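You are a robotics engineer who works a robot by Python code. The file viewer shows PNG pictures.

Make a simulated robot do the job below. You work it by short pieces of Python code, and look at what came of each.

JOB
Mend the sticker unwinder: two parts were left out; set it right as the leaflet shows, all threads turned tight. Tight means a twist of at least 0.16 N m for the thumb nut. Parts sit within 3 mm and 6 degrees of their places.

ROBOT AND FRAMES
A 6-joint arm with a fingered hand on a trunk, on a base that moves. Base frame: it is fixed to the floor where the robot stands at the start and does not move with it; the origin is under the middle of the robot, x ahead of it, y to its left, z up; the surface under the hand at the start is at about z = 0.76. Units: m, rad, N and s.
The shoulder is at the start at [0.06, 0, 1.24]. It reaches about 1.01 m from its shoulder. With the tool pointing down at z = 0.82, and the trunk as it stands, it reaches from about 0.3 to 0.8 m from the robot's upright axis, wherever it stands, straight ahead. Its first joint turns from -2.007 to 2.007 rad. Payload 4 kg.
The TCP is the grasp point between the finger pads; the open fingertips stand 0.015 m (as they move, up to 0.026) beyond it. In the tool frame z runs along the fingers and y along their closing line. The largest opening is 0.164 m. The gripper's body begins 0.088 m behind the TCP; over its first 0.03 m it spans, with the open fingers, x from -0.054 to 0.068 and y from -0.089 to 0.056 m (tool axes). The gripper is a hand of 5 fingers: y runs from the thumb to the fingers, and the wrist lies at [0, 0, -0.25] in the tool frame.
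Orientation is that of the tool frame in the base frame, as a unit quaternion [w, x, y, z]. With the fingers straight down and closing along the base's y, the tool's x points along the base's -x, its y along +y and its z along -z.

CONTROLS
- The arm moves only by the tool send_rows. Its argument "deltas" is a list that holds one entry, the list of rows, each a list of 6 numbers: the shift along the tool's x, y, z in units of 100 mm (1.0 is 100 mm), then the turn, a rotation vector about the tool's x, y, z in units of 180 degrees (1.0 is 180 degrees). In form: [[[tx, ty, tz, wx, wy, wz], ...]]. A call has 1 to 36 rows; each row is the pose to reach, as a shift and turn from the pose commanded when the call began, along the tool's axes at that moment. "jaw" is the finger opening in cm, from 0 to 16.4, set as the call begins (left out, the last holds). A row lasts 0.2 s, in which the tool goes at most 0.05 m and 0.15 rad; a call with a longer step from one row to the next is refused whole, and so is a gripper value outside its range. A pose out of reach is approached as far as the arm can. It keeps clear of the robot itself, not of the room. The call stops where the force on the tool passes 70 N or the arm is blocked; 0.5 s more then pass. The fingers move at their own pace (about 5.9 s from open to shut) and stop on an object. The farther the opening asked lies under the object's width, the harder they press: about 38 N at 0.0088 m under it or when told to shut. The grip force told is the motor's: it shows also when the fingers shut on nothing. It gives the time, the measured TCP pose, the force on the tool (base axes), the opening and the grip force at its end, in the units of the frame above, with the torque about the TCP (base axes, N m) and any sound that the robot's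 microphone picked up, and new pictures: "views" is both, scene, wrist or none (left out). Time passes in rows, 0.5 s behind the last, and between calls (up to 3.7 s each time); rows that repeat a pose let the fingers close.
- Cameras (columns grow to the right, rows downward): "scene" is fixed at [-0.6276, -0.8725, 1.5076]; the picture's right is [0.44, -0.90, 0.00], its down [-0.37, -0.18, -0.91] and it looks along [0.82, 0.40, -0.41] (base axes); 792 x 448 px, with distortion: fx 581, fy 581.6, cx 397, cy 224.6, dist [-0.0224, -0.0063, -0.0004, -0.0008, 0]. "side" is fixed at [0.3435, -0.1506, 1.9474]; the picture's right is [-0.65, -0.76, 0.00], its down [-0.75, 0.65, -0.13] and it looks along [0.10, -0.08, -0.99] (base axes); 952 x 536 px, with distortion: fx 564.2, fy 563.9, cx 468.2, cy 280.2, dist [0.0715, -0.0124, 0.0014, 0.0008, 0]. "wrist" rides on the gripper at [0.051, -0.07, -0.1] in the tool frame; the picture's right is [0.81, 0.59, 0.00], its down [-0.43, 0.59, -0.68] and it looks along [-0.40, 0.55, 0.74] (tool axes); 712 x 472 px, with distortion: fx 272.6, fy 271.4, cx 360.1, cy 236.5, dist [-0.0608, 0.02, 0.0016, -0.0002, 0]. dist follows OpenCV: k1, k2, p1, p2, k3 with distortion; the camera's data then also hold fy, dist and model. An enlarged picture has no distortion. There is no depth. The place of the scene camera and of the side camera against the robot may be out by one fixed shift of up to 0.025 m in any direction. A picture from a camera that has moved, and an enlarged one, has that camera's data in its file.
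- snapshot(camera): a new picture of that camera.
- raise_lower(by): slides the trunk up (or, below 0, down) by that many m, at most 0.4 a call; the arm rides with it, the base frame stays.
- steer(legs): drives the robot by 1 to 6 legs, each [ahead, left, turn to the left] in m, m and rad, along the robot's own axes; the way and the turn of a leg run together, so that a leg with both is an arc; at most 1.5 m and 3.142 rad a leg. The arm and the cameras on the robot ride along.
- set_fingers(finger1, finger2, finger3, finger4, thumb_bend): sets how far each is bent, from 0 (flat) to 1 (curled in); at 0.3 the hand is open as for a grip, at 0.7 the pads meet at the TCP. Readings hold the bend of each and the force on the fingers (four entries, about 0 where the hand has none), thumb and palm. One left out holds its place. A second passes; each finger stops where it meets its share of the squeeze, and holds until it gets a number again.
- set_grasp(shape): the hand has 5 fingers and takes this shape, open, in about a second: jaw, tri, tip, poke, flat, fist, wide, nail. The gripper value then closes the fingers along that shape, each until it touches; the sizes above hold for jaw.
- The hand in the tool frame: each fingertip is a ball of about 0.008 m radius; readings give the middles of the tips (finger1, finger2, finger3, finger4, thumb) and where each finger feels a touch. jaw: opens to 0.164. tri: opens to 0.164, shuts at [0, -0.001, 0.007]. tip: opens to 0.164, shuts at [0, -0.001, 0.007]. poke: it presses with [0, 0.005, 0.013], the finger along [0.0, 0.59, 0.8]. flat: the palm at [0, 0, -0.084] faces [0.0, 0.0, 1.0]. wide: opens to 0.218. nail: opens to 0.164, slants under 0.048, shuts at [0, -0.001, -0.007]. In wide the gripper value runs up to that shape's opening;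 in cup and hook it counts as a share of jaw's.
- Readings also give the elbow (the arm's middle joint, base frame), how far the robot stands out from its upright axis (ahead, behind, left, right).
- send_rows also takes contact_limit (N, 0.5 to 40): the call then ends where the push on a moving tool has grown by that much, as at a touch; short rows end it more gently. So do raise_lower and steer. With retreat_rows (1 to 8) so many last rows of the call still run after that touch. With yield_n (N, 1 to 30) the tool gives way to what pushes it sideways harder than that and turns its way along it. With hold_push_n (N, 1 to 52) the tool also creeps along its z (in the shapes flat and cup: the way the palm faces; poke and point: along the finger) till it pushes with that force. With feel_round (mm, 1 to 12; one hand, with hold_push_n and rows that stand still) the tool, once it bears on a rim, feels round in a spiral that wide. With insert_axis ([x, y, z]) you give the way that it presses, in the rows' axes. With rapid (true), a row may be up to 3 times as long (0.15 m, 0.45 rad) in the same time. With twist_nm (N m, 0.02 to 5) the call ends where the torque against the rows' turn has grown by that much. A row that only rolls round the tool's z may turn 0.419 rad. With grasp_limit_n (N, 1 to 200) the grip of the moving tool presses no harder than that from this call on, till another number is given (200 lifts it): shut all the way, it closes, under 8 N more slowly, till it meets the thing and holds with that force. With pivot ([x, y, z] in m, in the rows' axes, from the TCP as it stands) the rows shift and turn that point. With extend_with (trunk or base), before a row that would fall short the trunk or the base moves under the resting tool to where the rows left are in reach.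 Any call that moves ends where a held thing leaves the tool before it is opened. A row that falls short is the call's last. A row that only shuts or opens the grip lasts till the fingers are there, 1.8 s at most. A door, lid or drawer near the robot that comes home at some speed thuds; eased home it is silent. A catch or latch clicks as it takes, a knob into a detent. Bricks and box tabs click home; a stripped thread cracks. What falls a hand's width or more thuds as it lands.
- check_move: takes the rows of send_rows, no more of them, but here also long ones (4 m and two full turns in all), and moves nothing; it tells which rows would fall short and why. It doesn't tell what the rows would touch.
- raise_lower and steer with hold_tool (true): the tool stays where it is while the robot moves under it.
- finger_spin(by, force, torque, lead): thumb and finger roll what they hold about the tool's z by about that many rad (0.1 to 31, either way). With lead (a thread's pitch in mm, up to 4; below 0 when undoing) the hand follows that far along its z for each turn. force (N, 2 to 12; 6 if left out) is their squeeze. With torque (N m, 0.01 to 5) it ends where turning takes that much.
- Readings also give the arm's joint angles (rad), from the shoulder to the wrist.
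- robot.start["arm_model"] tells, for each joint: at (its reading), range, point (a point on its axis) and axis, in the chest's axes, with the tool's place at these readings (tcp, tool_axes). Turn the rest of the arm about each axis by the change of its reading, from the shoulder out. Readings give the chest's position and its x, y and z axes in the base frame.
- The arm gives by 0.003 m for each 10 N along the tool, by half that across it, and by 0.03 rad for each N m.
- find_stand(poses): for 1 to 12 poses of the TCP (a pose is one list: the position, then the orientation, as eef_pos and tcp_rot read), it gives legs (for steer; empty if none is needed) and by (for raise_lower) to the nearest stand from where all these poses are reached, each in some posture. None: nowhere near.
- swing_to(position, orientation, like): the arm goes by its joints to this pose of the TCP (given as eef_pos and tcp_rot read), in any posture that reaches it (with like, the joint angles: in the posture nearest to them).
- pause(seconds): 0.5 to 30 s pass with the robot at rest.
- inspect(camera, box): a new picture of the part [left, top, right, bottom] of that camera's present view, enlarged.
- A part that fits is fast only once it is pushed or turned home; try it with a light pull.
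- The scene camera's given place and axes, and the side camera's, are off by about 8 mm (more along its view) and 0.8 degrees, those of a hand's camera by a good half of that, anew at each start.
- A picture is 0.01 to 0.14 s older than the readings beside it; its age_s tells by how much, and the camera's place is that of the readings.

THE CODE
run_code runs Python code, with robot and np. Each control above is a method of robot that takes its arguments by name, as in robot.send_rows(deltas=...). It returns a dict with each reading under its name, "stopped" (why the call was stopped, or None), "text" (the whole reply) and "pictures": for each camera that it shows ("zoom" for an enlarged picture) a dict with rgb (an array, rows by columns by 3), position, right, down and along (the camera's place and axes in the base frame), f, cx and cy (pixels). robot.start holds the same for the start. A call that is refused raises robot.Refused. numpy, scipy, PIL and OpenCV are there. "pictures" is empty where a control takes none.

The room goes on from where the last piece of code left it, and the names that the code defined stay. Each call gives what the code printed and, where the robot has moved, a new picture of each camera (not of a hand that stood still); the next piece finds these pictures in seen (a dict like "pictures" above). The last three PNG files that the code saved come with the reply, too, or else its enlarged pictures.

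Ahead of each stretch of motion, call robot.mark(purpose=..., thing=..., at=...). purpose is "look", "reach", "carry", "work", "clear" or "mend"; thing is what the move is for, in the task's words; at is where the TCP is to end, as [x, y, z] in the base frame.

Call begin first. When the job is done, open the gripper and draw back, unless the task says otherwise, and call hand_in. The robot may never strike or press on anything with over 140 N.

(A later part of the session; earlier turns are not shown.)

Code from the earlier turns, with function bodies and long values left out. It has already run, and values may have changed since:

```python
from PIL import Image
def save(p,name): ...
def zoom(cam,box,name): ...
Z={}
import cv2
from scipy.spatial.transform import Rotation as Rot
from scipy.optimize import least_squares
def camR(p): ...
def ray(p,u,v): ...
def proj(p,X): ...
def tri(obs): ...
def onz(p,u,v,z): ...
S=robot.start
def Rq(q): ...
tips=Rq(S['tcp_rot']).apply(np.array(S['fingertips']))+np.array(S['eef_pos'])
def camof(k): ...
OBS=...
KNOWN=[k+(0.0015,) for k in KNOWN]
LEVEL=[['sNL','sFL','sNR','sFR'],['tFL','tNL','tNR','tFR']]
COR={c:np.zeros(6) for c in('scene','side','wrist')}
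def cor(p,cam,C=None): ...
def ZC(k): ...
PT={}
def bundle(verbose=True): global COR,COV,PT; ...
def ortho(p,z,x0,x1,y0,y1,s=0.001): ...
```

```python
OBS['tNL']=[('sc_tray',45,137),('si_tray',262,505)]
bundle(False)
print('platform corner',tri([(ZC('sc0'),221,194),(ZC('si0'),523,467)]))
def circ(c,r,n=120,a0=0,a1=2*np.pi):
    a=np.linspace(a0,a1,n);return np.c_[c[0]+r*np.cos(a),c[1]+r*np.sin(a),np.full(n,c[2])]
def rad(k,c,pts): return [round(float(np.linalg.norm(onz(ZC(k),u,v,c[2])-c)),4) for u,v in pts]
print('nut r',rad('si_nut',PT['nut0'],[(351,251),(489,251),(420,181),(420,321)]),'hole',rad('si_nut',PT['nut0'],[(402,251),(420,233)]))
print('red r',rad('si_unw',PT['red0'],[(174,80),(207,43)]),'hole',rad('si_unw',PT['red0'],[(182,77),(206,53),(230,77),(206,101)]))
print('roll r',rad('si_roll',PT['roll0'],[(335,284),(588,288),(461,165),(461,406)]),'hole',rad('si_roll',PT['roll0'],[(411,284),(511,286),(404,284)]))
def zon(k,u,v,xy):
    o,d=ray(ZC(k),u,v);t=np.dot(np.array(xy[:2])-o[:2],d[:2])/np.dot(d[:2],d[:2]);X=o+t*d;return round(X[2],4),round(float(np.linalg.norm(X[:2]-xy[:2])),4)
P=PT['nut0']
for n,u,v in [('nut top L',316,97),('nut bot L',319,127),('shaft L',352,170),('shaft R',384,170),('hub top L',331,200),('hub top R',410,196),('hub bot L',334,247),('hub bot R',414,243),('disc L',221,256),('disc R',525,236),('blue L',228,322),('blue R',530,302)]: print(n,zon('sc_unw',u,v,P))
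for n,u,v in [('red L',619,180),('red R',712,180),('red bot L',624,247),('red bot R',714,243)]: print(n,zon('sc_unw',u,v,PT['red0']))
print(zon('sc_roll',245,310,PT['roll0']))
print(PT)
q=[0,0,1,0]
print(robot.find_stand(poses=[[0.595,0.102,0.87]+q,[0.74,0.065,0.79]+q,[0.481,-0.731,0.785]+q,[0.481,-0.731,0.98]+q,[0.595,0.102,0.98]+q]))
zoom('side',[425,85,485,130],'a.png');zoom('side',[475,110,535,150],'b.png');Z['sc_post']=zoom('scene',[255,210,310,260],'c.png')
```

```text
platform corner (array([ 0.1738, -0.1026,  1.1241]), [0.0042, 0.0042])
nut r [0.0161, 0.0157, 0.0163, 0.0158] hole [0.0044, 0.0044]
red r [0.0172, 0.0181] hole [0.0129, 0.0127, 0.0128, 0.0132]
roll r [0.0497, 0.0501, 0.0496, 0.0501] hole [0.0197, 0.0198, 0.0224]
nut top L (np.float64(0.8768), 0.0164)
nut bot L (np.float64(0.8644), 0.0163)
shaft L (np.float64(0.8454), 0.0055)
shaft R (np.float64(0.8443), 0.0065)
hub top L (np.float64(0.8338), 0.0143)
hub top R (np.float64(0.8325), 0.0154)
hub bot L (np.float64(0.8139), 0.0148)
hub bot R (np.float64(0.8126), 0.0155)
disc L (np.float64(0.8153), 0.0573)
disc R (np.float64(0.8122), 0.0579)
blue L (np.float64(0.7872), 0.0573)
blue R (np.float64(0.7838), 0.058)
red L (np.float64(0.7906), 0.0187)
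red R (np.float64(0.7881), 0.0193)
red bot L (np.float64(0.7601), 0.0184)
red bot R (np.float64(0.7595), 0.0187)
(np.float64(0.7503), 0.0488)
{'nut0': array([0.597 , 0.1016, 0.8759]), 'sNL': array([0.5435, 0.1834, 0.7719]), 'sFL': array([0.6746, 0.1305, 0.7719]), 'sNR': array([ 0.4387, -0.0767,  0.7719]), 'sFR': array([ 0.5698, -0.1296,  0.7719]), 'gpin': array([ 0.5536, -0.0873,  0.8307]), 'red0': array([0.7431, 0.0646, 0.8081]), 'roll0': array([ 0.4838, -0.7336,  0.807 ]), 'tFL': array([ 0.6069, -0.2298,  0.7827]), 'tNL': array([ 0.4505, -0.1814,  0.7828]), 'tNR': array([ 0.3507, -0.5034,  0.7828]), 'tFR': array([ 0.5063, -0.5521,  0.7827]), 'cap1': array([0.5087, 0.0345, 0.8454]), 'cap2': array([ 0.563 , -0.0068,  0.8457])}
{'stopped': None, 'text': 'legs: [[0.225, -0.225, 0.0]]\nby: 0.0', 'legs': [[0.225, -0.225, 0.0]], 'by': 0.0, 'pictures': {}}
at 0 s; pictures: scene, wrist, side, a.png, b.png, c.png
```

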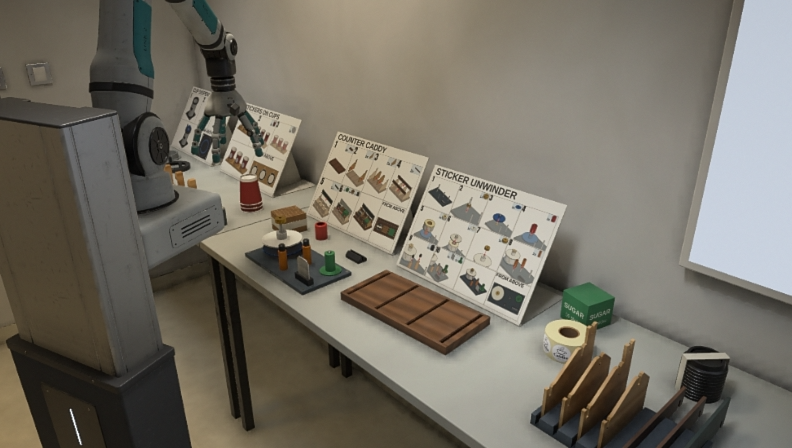

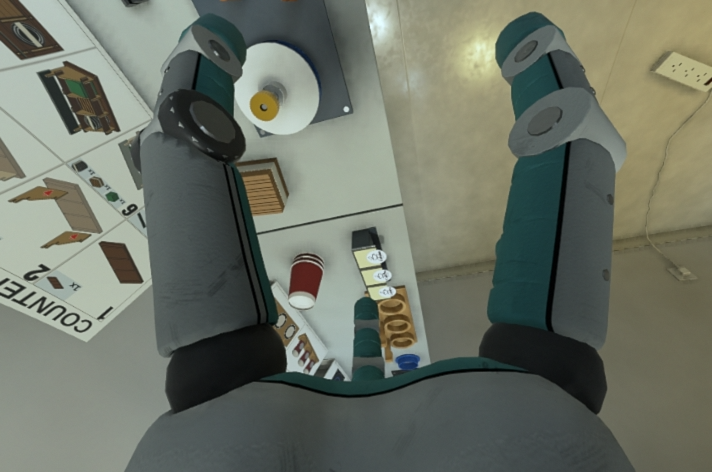

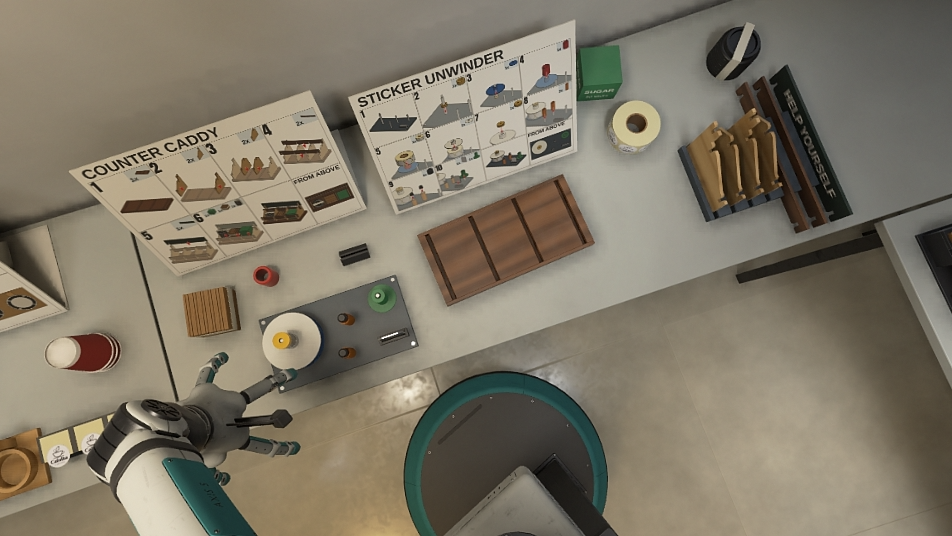

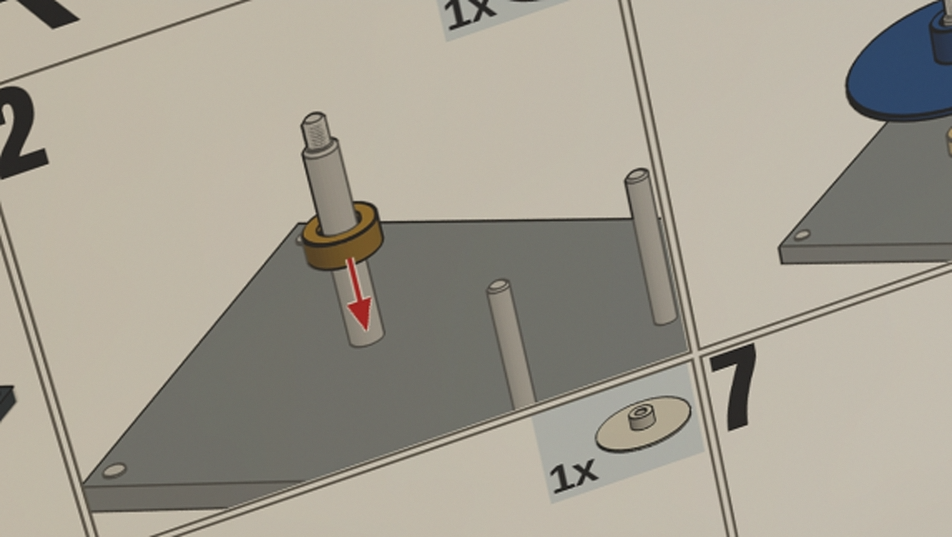

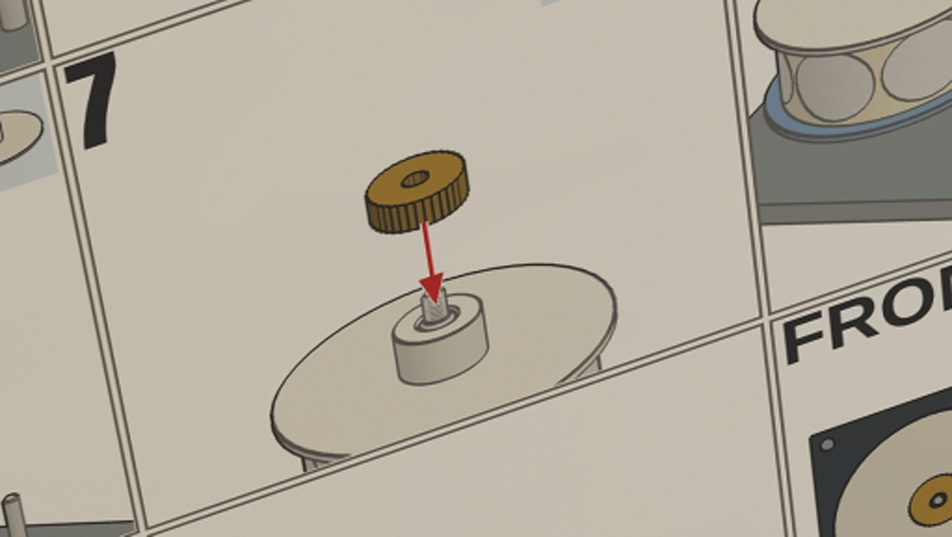

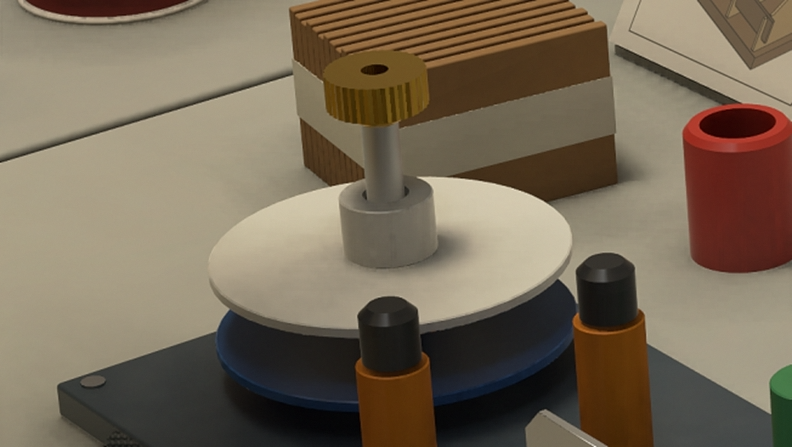

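```python
AM=S['arm_model']
def fk(q):
    R=np.eye(3);t=np.zeros(3);pts=[]
    for i in range(7):
        a=np.array(AM['axis'][i]);p=np.array(AM['point'][i]);pts.append(R@p+t)
        if np.linalg.norm(a)<0.5: continue
        Ri=Rot.from_rotvec(a/np.linalg.norm(a)*(q[i]-AM['at'][i])).as_matrix()
        t=R@(p-Ri@p)+t;R=R@Ri
    return R@np.array(AM['tcp'])+t,R@np.array(AM['tool_axes']).T,pts
def Rdown(yaw): return Rot.from_euler('z',yaw)*Rot.from_matrix(np.diag([-1.,1,-1]))
lo=np.array(AM['range'])[:,0]-1e-9;hi=np.array(AM['range'])[:,1]+1e-9
def ik(X,yaw,base=(0,0,0),h=1.24):
    Rb=Rot.from_euler('z',base[2]);Xc=Rb.inv().apply(np.array(X)-[base[0],base[1],h]);Rc=Rb.inv()*Rdown(yaw)
    def f(q):
        p,R,_=fk(q);return np.r_[p-Xc,0.3*(Rot.from_matrix(R)*Rc.inv()).as_rotvec()]
    q0=np.array(AM['at']);q0[0]=np.clip(-np.arctan2(Xc[1],Xc[0]-0.06),-1.9,1.9);q0[6]=np.clip(-1.572-q0[0]-(yaw-base[2]),-2.9,2.9)
    s=least_squares(f,q0,bounds=(lo,hi));return s.x.round(2),round(float(np.linalg.norm(s.fun)),4)
for base in [(0,0,0),(0.02,-0.16,0),(0.07,-0.09,0),(0.10,-0.07,0),(0.10,-0.10,0.4),(0.13,-0.07,0.3)]:
    Rb=Rot.from_euler('z',base[2])
    print(base,'corner px',proj(ZC('sc0'),Rb.apply([[0.174,-0.103,1.124],[0.174,-0.103,1.05],[-0.1,-0.103,1.05]])+[base[0],base[1],0]).round().tolist())
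    for X in [(0.597,0.102,0.87),(0.597,0.102,0.95),(0.743,0.065,0.79),(0.484,-0.734,0.78),(0.484,-0.734,0.95)]:
        print('   ',X,ik(X,0,base))
```

```text
(0, 0, 0) corner px [[223.0, 194.0], [228.0, 229.0], [112.0, 292.0]]
    (0.597, 0.102, 0.87) (array([-0.19,  0.87,  0.  ,  1.69, -0.  ,  0.58, -1.38]), 0.0)
    (0.597, 0.102, 0.95) (array([-0.19,  0.71,  0.  ,  1.74, -0.  ,  0.7 , -1.38]), 0.0)
    (0.743, 0.065, 0.79) (array([-0.1 ,  1.38,  0.  ,  0.9 , -0.  ,  0.87, -1.47]), 0.0)
    (0.484, -0.734, 0.78) (array([ 1.05,  1.72,  0.  ,  0.21, -0.  ,  1.04, -2.62]), 0.0878)
    (0.484, -0.734, 0.95) (array([ 1.04,  1.51,  0.  ,  0.21, -0.  ,  1.28, -2.62]), 0.0669)
(0.02, -0.16, 0) corner px [[298.0, 204.0], [301.0, 241.0], [197.0, 310.0]]
    (0.597, 0.102, 0.87) (array([-0.47,  0.93,  0.  ,  1.56, -0.  ,  0.65, -1.1 ]), 0.0)
    (0.597, 0.102, 0.95) (array([-0.47,  0.77,  0.  ,  1.61, -0.  ,  0.76, -1.1 ]), 0.0)
    (0.743, 0.065, 0.79) (array([-0.33,  1.43,  0.  ,  0.78, -0.  ,  0.93, -1.24]), 0.0)
    (0.484, -0.734, 0.78) (array([ 0.96,  1.46,  0.  ,  0.76, -0.  ,  0.93, -2.52]), 0.0)
    (0.484, -0.734, 0.95) (array([ 0.95,  1.09,  0.  ,  1.  , -0.  ,  1.05, -2.52]), 0.0)
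(0.07, -0.09, 0) corner px [[284.0, 190.0], [287.0, 225.0], [186.0, 285.0]]
    (0.597, 0.102, 0.87) (array([-0.39,  0.8 ,  0.  ,  1.85, -0.  ,  0.49, -1.18]), 0.0)
    (0.597, 0.102, 0.95) (array([-0.39,  0.62,  0.  ,  1.89, -0.  ,  0.63, -1.18]), 0.0)
    (0.743, 0.065, 0.79) (array([-0.25,  1.22,  0.  ,  1.23, -0.  ,  0.7 , -1.32]), 0.0)
    (0.484, -0.734, 0.78) (array([ 1.07,  1.67,  0.  ,  0.34, -0.  ,  1.13, -2.64]), 0.0034)
    (0.484, -0.734, 0.95) (array([ 1.07,  1.23,  0.  ,  0.73, -0.  ,  1.18, -2.64]), 0.0001)
(0.1, -0.07, 0) corner px [[284.0, 184.0], [287.0, 218.0], [190.0, 275.0]]
    (0.597, 0.102, 0.87) (array([-0.38,  0.75,  0.  ,  1.97, -0.  ,  0.43, -1.19]), 0.0)
    (0.597, 0.102, 0.95) (array([-0.38,  0.56,  0.  ,  2.01, -0.  ,  0.57, -1.19]), 0.0)
    (0.743, 0.065, 0.79) (array([-0.23,  1.15,  0.  ,  1.39, -0.  ,  0.61, -1.34]), 0.0)
    (0.484, -0.734, 0.78) (array([ 1.11,  1.72,  0.  ,  0.24, -0.  ,  1.17, -2.68]), 0.005)
    (0.484, -0.734, 0.95) (array([ 1.11,  1.26,  0.  ,  0.69, -0.  ,  1.19, -2.68]), 0.0001)
(0.1, -0.1, 0.4) corner px [[274.0, 177.0], [277.0, 210.0], [238.0, 270.0]]
    (0.597, 0.102, 0.87) (array([ 0.01,  0.76,  0.  ,  1.94, -0.  ,  0.44, -1.18]), 0.0)
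    (0.597, 0.102, 0.95) (array([ 0.01,  0.57,  0.  ,  1.99, -0.  ,  0.58, -1.18]), 0.0)
    (0.743, 0.065, 0.79) (array([ 0.16,  1.16,  0.  ,  1.36, -0.  ,  0.62, -1.33]), 0.0)
    (0.484, -0.734, 0.78) (array([ 1.51,  1.68,  0.  ,  0.32, -0.  ,  1.14, -2.68]), 0.0025)
    (0.484, -0.734, 0.95) (array([ 1.51,  1.23,  0.  ,  0.74, -0.  ,  1.17, -2.68]), 0.0004)
(0.13, -0.07, 0.3) corner px [[278.0, 172.0], [280.0, 205.0], [228.0, 262.0]]
    (0.597, 0.102, 0.87) (array([-0.06,  0.71,  0.  ,  2.07, -0.  ,  0.37, -1.2 ]), 0.0)
    (0.597, 0.102, 0.95) (array([-0.06,  0.5 ,  0.  ,  2.12, -0.  ,  0.52, -1.2 ]), 0.0)
    (0.743, 0.065, 0.79) (array([ 0.09,  1.09,  0.  ,  1.52, -0.  ,  0.53, -1.36]), 0.0)
    (0.484, -0.734, 0.78) (array([ 1.46,  1.72,  0.  ,  0.23, -0.  ,  1.17, -2.73]), 0.008)
    (0.484, -0.734, 0.95) (array([ 1.46,  1.28,  0.  ,  0.64, -0.  ,  1.22, -2.73]), 0.0)
at 0 s; pictures: none, as the robot has not moved
```

```python
print(S['eef_pos'],S['tcp_rot'])
LAST=S
def show(r,full=False):
    global LAST
    LAST=r
    if full: print(r['text']);return
    R=Rq(r['tcp_rot']);e=(R*Rdown(0).inv()).as_euler('zyx')
    print('t',r['time_s'],'stop:',r['stopped'],'pos',r['eef_pos'],'yaw/tilt deg',np.degrees(e).round(2),'F',r['ft_force'],'T',r['wrist_torque'],'w',r['width'],'gf',r['gripper_force'],'ff',r['finger forces'])
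    known=set(S.keys())
    for k in r:
        if k not in known: print('   ',k,':',r[k])
robot.mark(purpose='reach',thing='thumb nut',at=[0.597,0.1016,0.877])
r=robot.set_grasp(shape='tip');show(r,True)
Z['sc_tip']=zoom('scene',[160,85,300,175],'a.png')
```

```text
[0.4946, 0.1585, 1.1031] [-0.001, -0.001, 1.0, -0.001]
time_s: 0.9
eef_pos: [0.4947, 0.1585, 1.1032]
tcp_rot: [-0.001, -0.001, 1.0, -0.001]
ft_force: [-0.2, -0.2, 0.0]
wrist_torque: [0.0, 0.02, 0.01]
width: 0.1638
gripper_force: 0.1
shape: tip
bend: [0.0, 0.3, 0.3, 0.0, 0.25]
finger forces: [0.0, 0.0, 0.0, 0.1, 0.1, 0.0]
fingertips: [[0.1123, -0.0365, -0.0097], [0.0526, 0.0733, 0.0066], [-0.0536, 0.0729, 0.007], [-0.1127, -0.036, -0.0101], [-0.0001, -0.0894, 0.0073]]
joint angles: [-0.349, 0.234, 0.0, 2.004, 0.0, 0.906, -1.222]
elbow: [0.172, 0.041, 1.5733]
trunk travel left (down, up): [-0.768, 0.222]
robot x, y, heading: [-0.0006, 0.0055, 0.002]
stands out: [0.62, 0.308, 0.308, 0.308]
chest position: [0.0013, 0.0018, 1.2399]
chest axes: [[1.0, 0.0, -0.0011], [0.0, 1.0, -0.0013], [0.0011, 0.0013, 1.0]]
at 1 s; pictures: scene, wrist, side, a.png
```

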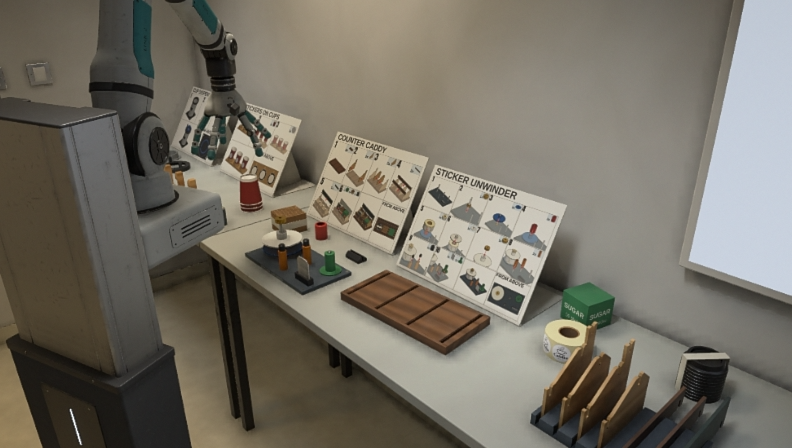

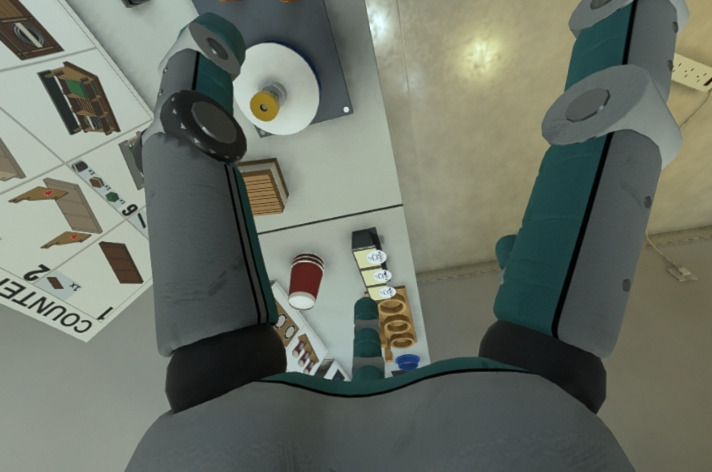

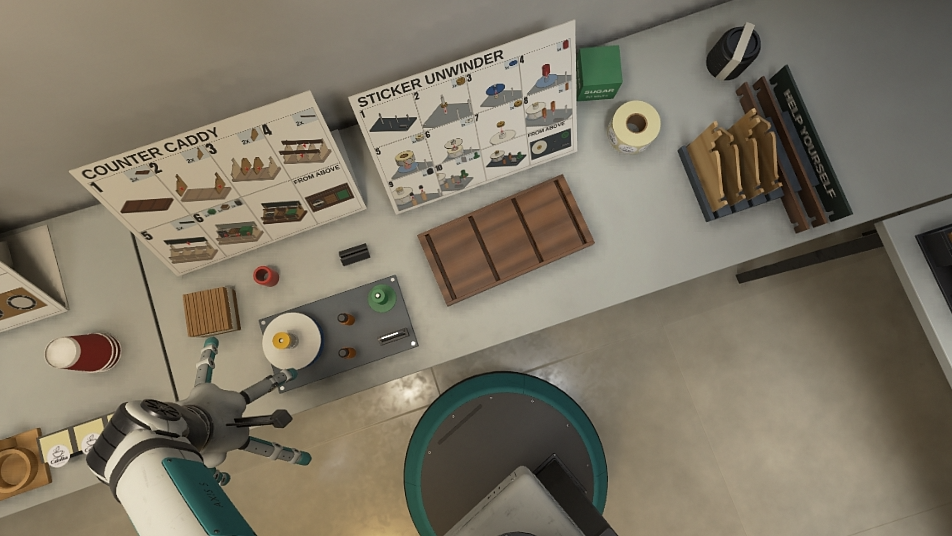

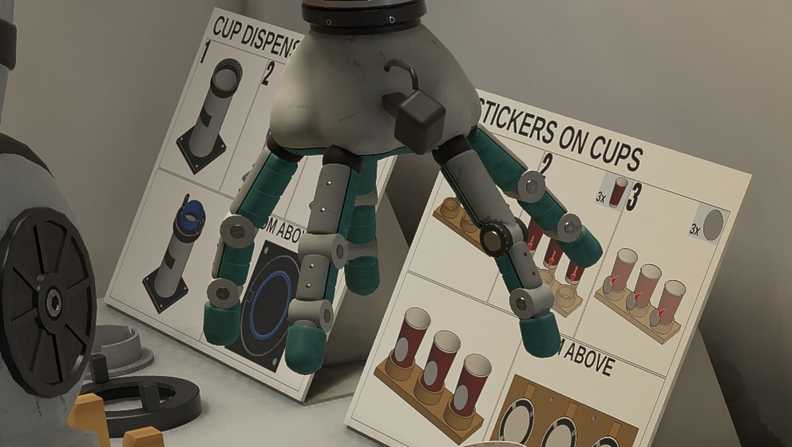

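```python
def cur(): return np.array(LAST['eef_pos']),Rq(LAST['tcp_rot'])
def rounded(pts,rad=0.04):
    pts=[np.array(p,float) for p in pts];out=[pts[0]]
    rads=rad if np.ndim(rad) else [rad]*len(pts)
    for i in range(1,len(pts)-1):
        a,b,c=pts[i-1],pts[i],pts[i+1];la,lc=np.linalg.norm(a-b),np.linalg.norm(c-b)
        ra=min(rads[i-1],la*(1 if i==1 else 0.5));rc=min(rads[i-1],lc*(1 if i==len(pts)-2 else 0.5))
        p0=b+(a-b)/la*ra;p2=b+(c-b)/lc*rc
        for t in np.linspace(0,1,15): out.append((1-t)**2*p0+2*t*(1-t)*b+t*t*p2)
    out.append(pts[-1]);out=np.array(out)
    s=np.r_[0,np.cumsum(np.linalg.norm(np.diff(out,axis=0),axis=1))]
    return out,s
def prof(n,acc=0.3):
    t=(np.arange(n*20)+0.5)/(n*20);v=np.sin(np.clip(np.minimum(t,1-t)/acc,0,1)*np.pi/2)
    c=np.cumsum(v);return c[19::20]/c[-1]
def plan(wps,yaw=None,n=None,v=0.14,rad=0.04,Rt=None,turn=(0,1),hold=0):
    p0,R0=cur();P,s=rounded([p0]+list(wps),rad)
    R1=Rt if Rt is not None else (R0 if yaw is None else Rdown(np.radians(yaw)))
    rv=(R0.inv()*R1).as_rotvec()
    if n is None: n=int(np.ceil(max(s[-1]/(v*0.2),np.linalg.norm(rv)/(turn[1]-turn[0])/0.11)))+2
    rows=[]
    for f in prof(n):
        X=np.array([np.interp(f*s[-1],s,P[:,k]) for k in range(3)])
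        g=np.clip((f-turn[0])/(turn[1]-turn[0]),0,1)
        rows.append([float(x) for x in np.r_[R0.inv().apply(X-p0)*10,rv*g/np.pi]])
    return rows+[rows[-1]]*hold
def go(wps,yaw=None,n=None,v=0.14,rad=0.04,Rt=None,turn=(0,1),hold=0,full=False,**kw):
    rows=plan(wps,yaw,n,v,rad,Rt,turn,hold)
    r=robot.send_rows(deltas=[rows],**kw);show(r,full);return r
YAW=-60
r=go([[0.597,0.1016,0.97],[0.597,0.1016,0.91]],yaw=YAW,n=17,rad=0.06,jaw=5.0)
print(r['fingertips'],r['joint angles'])
POSE={}
POSE[1]=dict(LAST)
Z['wr1']=zoom('wrist',[230,90,490,300],'a.png')
Z['sc_1']=zoom('scene',[245,180,325,245],'b.png')
```

```text
t 5.3 stop: None pos [0.5956, 0.1012, 0.9112] yaw/tilt deg [-60.26  -0.1   -0.06] F [-0.4, 0.0, 0.2] T [-0.01, -0.02, 0.0] w 0.0492 gf 0.0 ff [0.0, 0.1, 0.0, 0.0, 0.0, 0.0]
    joints allow a turn about the tool's z of : [3.316, -2.618]
[[0.1104, -0.0359, -0.0081], [0.019, 0.026, 0.0067], [-0.02, 0.0273, 0.0068], [-0.1112, -0.0362, -0.0089], [0.0006, -0.0336, 0.0071]] [-0.183, 0.766, 0.0, 1.747, 0.003, 0.627, -0.34]
at 5 s; pictures: scene, wrist, side, a.png, b.png
```

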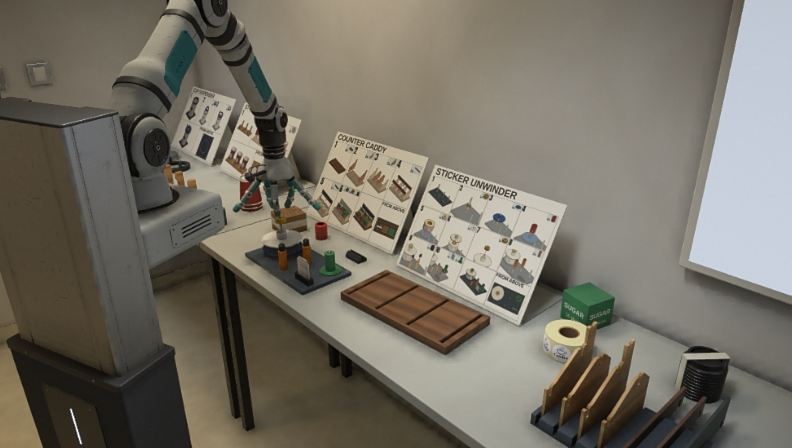

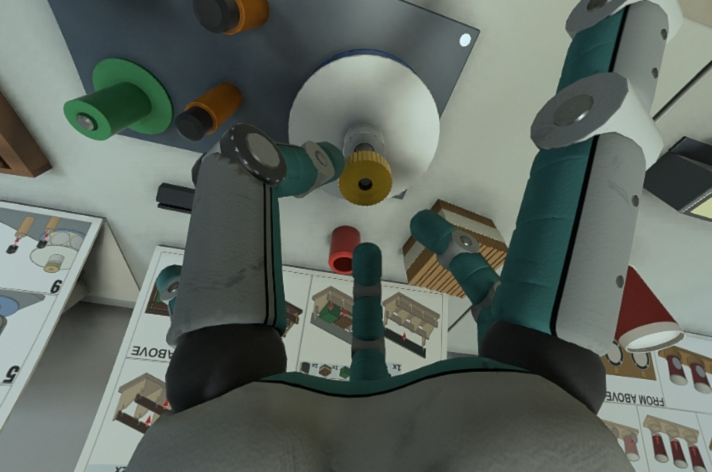

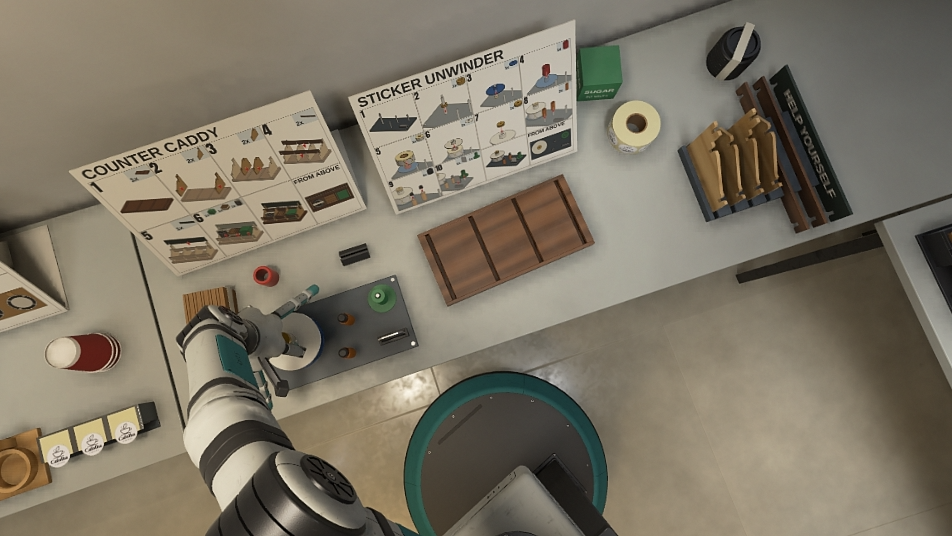

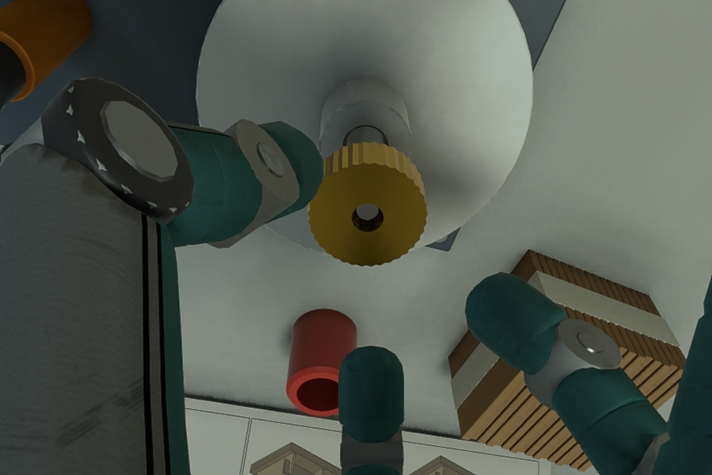

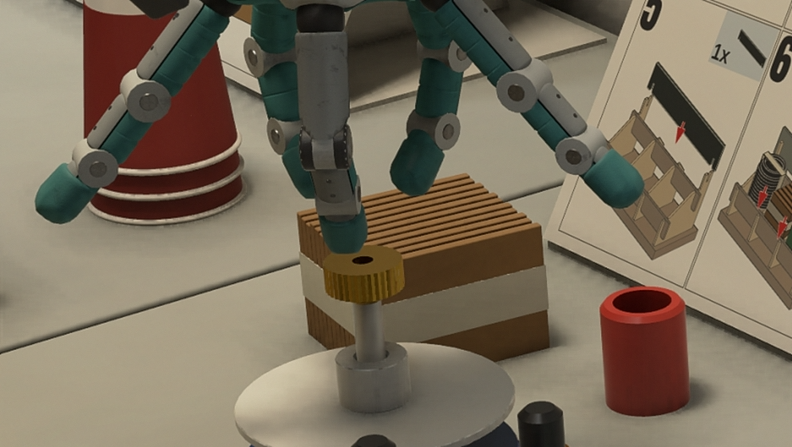

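```python
Z['wr1b']=zoom('wrist',[50,0,290,160],'a.png')
Z['wr1c']=zoom('wrist',[270,20,490,170],'b.png')
Z['wr1d']=zoom('wrist',[305,120,425,215],'c.png')
print(LAST['text'])
```

```text
time_s: 5.3
eef_pos: [0.5956, 0.1012, 0.9112]
tcp_rot: [0.001, 0.502, 0.865, 0.0]
ft_force: [-0.4, 0.0, 0.2]
wrist_torque: [-0.01, -0.02, 0.0]
width: 0.0492
gripper_force: 0.0
shape: tip
bend: [0.0, 0.58, 0.58, 0.0, 0.58]
finger forces: [0.0, 0.1, 0.0, 0.0, 0.0, 0.0]
fingertips: [[0.1104, -0.0359, -0.0081], [0.019, 0.026, 0.0067], [-0.02, 0.0273, 0.0068], [-0.1112, -0.0362, -0.0089], [0.0006, -0.0336, 0.0071]]
joint angles: [-0.183, 0.766, 0.0, 1.747, 0.003, 0.627, -0.34]
elbow: [0.3269, 0.0504, 1.4642]
joints allow a turn about the tool's z of: [3.316, -2.618]
trunk travel left (down, up): [-0.768, 0.222]
robot x, y, heading: [-0.0006, 0.0055, 0.002]
stands out: [0.669, 0.308, 0.308, 0.308]
chest position: [0.0023, 0.0016, 1.2401]
chest axes: [[1.0, 0.0, -0.0018], [0.0, 1.0, -0.0012], [0.0018, 0.0012, 1.0]]
at 5 s; pictures: a.png, b.png, c.png
```

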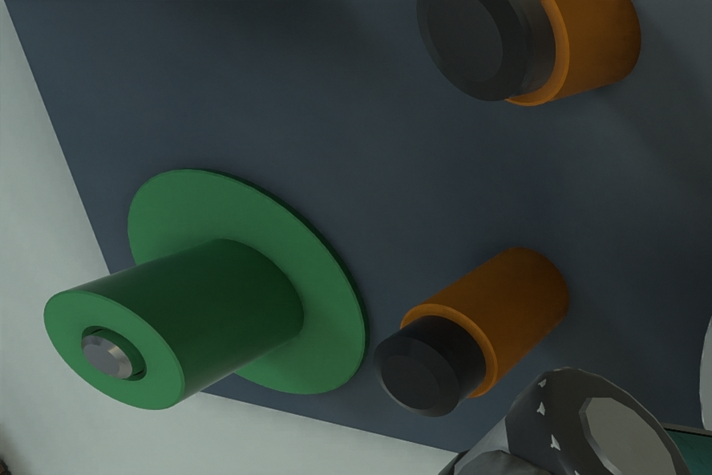

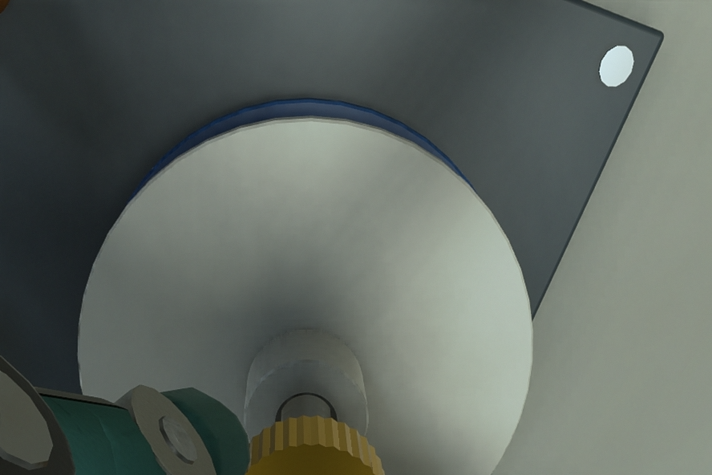

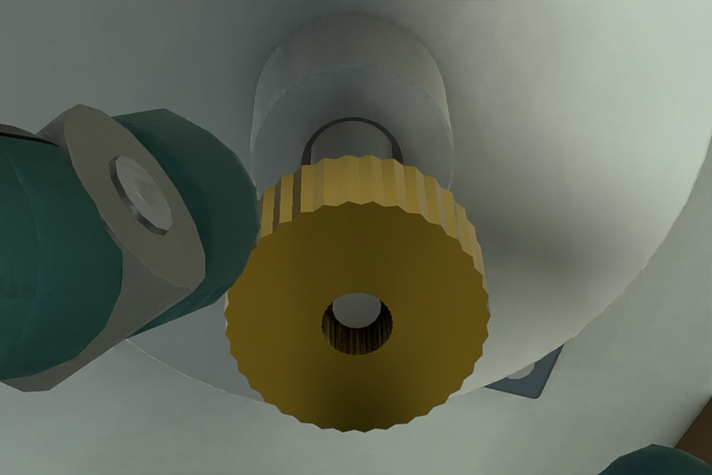

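```python
def tipsof(r): return Rq(r['tcp_rot']).apply(np.array(r['fingertips']))+np.array(r['eef_pos'])
t1=tipsof(POSE[1])
OBS['nut0']+=[('wr1d',357,323.5),('sc_1',362,260)]
OBS['sNL']+=[('wr1c',616.5,66)]
OBS['gpin']+=[('wr1b',101,358)]
OBS['cap2']+=[('wr1b',410,381)]
OBS['cap1']+=[('wr1b',464,37)]
OBS['red0']+=[('wr1',319,394)]
KNOWN+=[('wr1',371,377,t1[2],0.001),('wr1',500,306,t1[1],0.001),('sc_1',59,199,t1[0],0.0015),('sc_1',621,186,t1[3],0.0015),('sc_1',346,230,t1[4],0.0015),('sc_1',412,173,t1[2],0.0015)]
bundle()
def overlay(k,circs,name,pts=(),scale=1):
    p=ZC(k);im=p['rgb'].copy()
    if scale!=1: im=cv2.resize(im,None,fx=scale,fy=scale,interpolation=cv2.INTER_CUBIC)
    for c,r in circs:
        for u,v in (proj(p,circ(c,r,90))+0.5)*scale-0.5:
            if abs(u)<5000 and abs(v)<5000: cv2.circle(im,(int(round(u)),int(round(v))),1,(255,0,255),-1)
    for X in pts:
        u,v=(proj(p,X)[0]+0.5)*scale-0.5;cv2.drawMarker(im,(int(round(u)),int(round(v))),(255,0,0),0,10)
    Image.fromarray(im).save(name)
P=PT['nut0'];dz=lambda z:np.array([0,0,z])
print(rad('wr1d',P,[(489,310),(224,310),(360,432),(355,202)]))
overlay('wr1',[(P,0.016),(P-dz(0.012),0.016),(P-dz(0.043),0.015),(P-dz(0.063),0.0575),(PT['red0'],0.013)],'a.png',t1,1.5)
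```

```text
cost 16.142649179353043 {'scene': array([0.0067, 0.0124, 0.0103, 0.0074, 0.0019, 0.0025]), 'side': array([ 0.0001,  0.0013,  0.0079,  0.0019, -0.0003,  0.0027]), 'wrist': array([-0.0039,  0.0037, -0.0013,  0.0031, -0.0007,  0.0022])} wrist sd [0.0008 0.0006 0.0009 0.0021 0.0028 0.0026]
nut0 [0.5962 0.1008 0.8763] [0.0007 0.0005 0.0009]
sNL [0.5427 0.1826 0.7725] [0.0007 0.0006 0.0011]
sFL [0.6734 0.1293 0.7725] [0.001  0.0007 0.0011]
sNR [ 0.4371 -0.0772  0.7725] [0.0009 0.0009 0.0011]
sFR [ 0.5679 -0.1305  0.7725] [0.001  0.0009 0.0011]
gpin [ 0.5521 -0.0881  0.8312] [0.0007 0.0008 0.0009]
red0 [0.7415 0.0629 0.8083] [0.0011 0.0007 0.0011]
roll0 [ 0.48   -0.7341  0.8079] [0.0025 0.0026 0.0016]
tFL [ 0.6046 -0.2308  0.7834] [0.0012 0.0012 0.0012]
tNL [ 0.4485 -0.1819  0.7835] [0.0011 0.0011 0.0012]
tNR [ 0.3477 -0.5036  0.7836] [0.0019 0.002  0.0012]
tFR [ 0.5031 -0.5527  0.7834] [0.002  0.0021 0.0012]
cap1 [0.5072 0.0333 0.8465] [0.0006 0.0006 0.0009]
cap2 [ 0.5612 -0.008   0.8465] [0.0007 0.0006 0.0009]
  res ('known', 'sc_tips', array([ 1.7545, -0.1076]))
  res ('known', 'sc_tips', array([ 0.901 , -0.9363]))
  res ('known', 'sc_tips', array([-1.3786,  0.404 ]))
  res ('known', 'si_tips1', array([-0.4622,  1.563 ]))
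  res ('known', 'wr1', array([-1.2705,  1.0251]))
  res ('known', 'sc_1', array([0.6898, 1.987 ]))
[0.0161, 0.0159, 0.0165, 0.0155]
at 5 s; pictures: a.png
```

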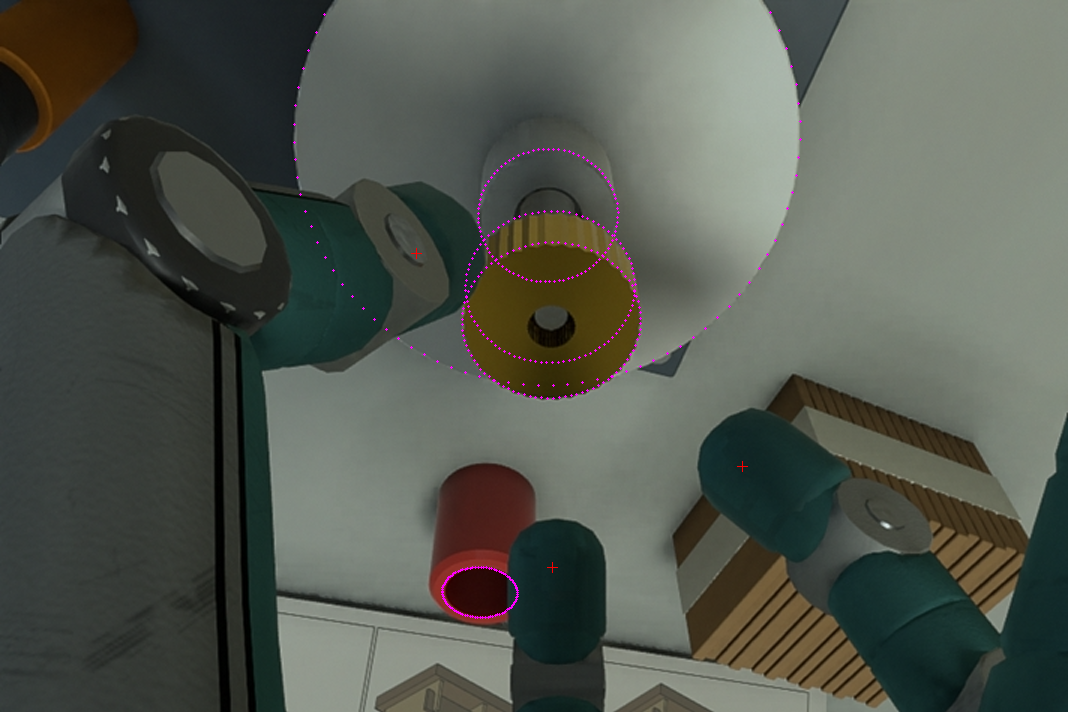

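```python
POST=PT['nut0'].copy()
robot.mark(purpose='reach',thing='thumb nut',at=[POST[0],POST[1],0.879])
r=go([[POST[0],POST[1],0.879]],n=6,jaw=3.9)
print(r['fingertips'])
POSE[2]=dict(LAST)
Z['wr2']=zoom('wrist',[270,140,470,300],'a.png')
Z['sc_2']=zoom('scene',[255,200,310,245],'b.png')
overlay('wr2',[(POST,0.016),(POST-dz(0.012),0.016)],'a.png',tipsof(LAST),1.5)
```

```text
t 6.8 stop: None pos [0.5961, 0.1007, 0.8796] yaw/tilt deg [-60.26   0.    -0.  ] F [-0.2, -0.3, 0.1] T [0.0, 0.02, -0.01] w 0.0382 gf 0.2 ff [0.0, 0.0, 0.0, 0.1, 0.0, 0.0]
    joints allow a turn about the tool's z of : [3.316, -2.618]
[[0.1104, -0.0359, -0.0081], [0.0156, 0.0229, 0.0068], [-0.0169, 0.0227, 0.0068], [-0.1112, -0.0362, -0.0089], [0.0002, -0.027, 0.0065]]
at 7 s; pictures: scene, wrist, side, b.png, a.png
```

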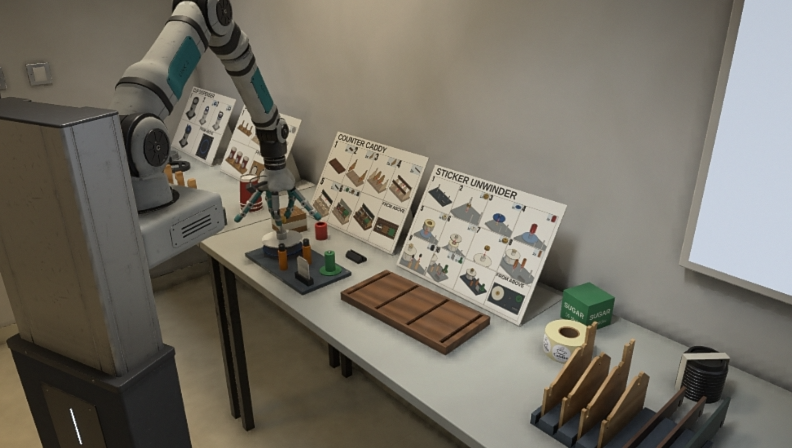

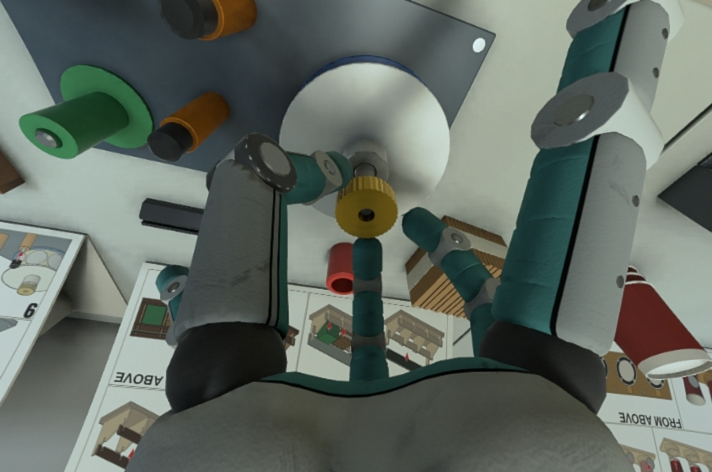

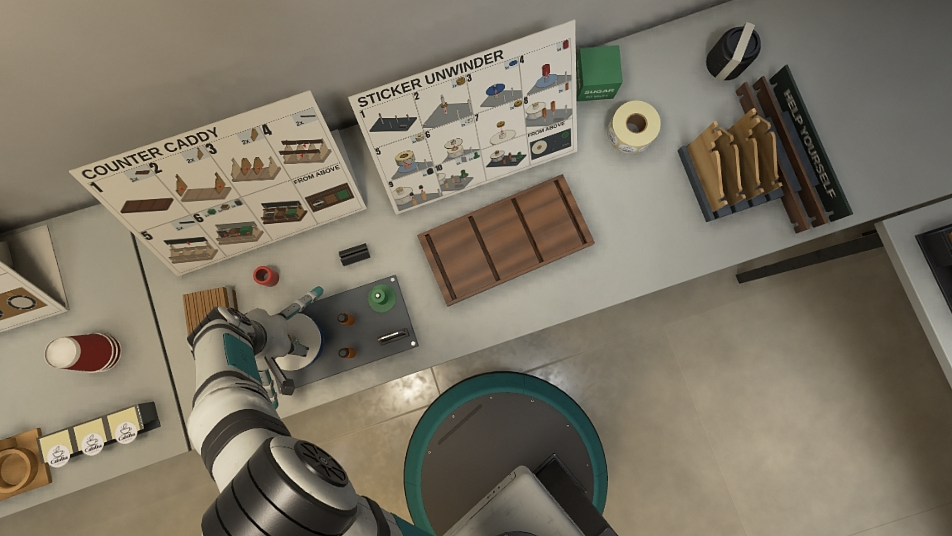

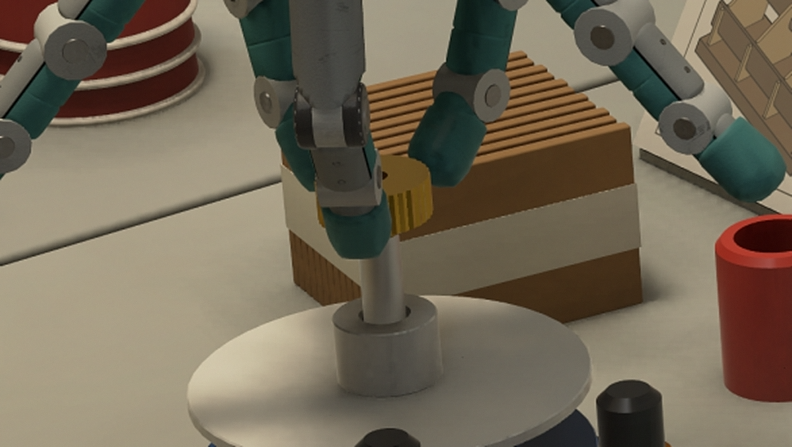

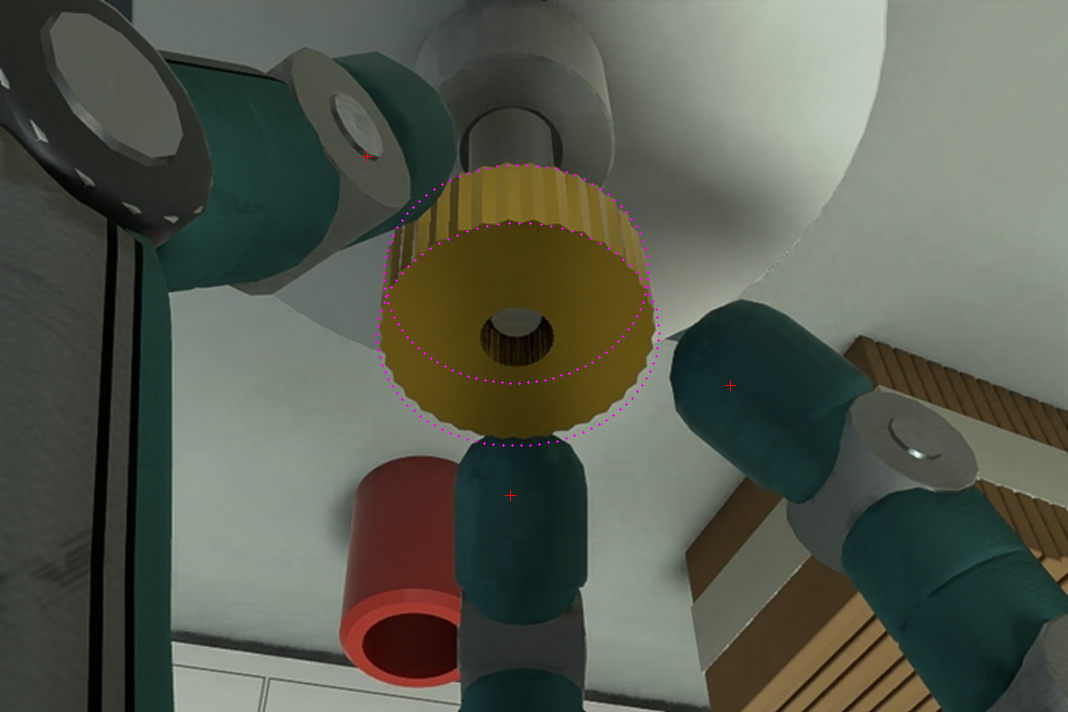

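```python
robot.mark(purpose='work',thing='thumb nut',at=[POST[0],POST[1],0.888])
r=robot.finger_spin(by=-12.57,force=10,lead=-1.25);show(r,True)
POSE[3]=dict(LAST)
Z['wr3']=zoom('wrist',[270,140,470,300],'a.png')
Z['sc_3']=zoom('scene',[255,200,310,245],'b.png')
overlay('wr3',[(POST+dz(0.0025),0.016),(POST+dz(0.0025-0.012),0.016)],'a.png',tipsof(LAST),1.5)
```

```text
time_s: 67.7
eef_pos: [0.5972, 0.0999, 0.8814]
tcp_rot: [-0.001, 0.507, 0.862, 0.005]
ft_force: [-0.2, -0.6, -0.1]
mean force: [-0.4, -0.69, -0.36]
wrist_torque: [0.02, -0.01, 0.01]
width: 0.0346
gripper_force: 0.1
shape: tip
bend: [0.09, 0.62, 0.61, 0.1, 0.62]
finger forces: [0.1, 0.1, 0.1, 0.0, 0.1, 0.0]
fingertips: [[0.1103, -0.0356, -0.0091], [0.0146, 0.0211, 0.0067], [-0.0151, 0.0202, 0.0067], [-0.1084, -0.0346, -0.0061], [-0.0002, -0.0259, 0.0069]]
joint angles: [-0.178, 0.833, 0.0, 1.726, 0.016, 0.576, -0.34]
elbow: [0.3454, 0.0505, 1.4487]
trunk travel left (down, up): [-0.768, 0.222]
robot x, y, heading: [-0.0006, 0.0055, 0.002]
stands out: [0.665, 0.308, 0.308, 0.308]
chest position: [0.0024, 0.0016, 1.24]
chest axes: [[1.0, 0.0, -0.0019], [0.0, 1.0, -0.0012], [0.0019, 0.0012, 1.0]]
fingers rolled: -12.566
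strokes: 7
at 68 s; pictures: scene, wrist, side, b.png, a.png
```

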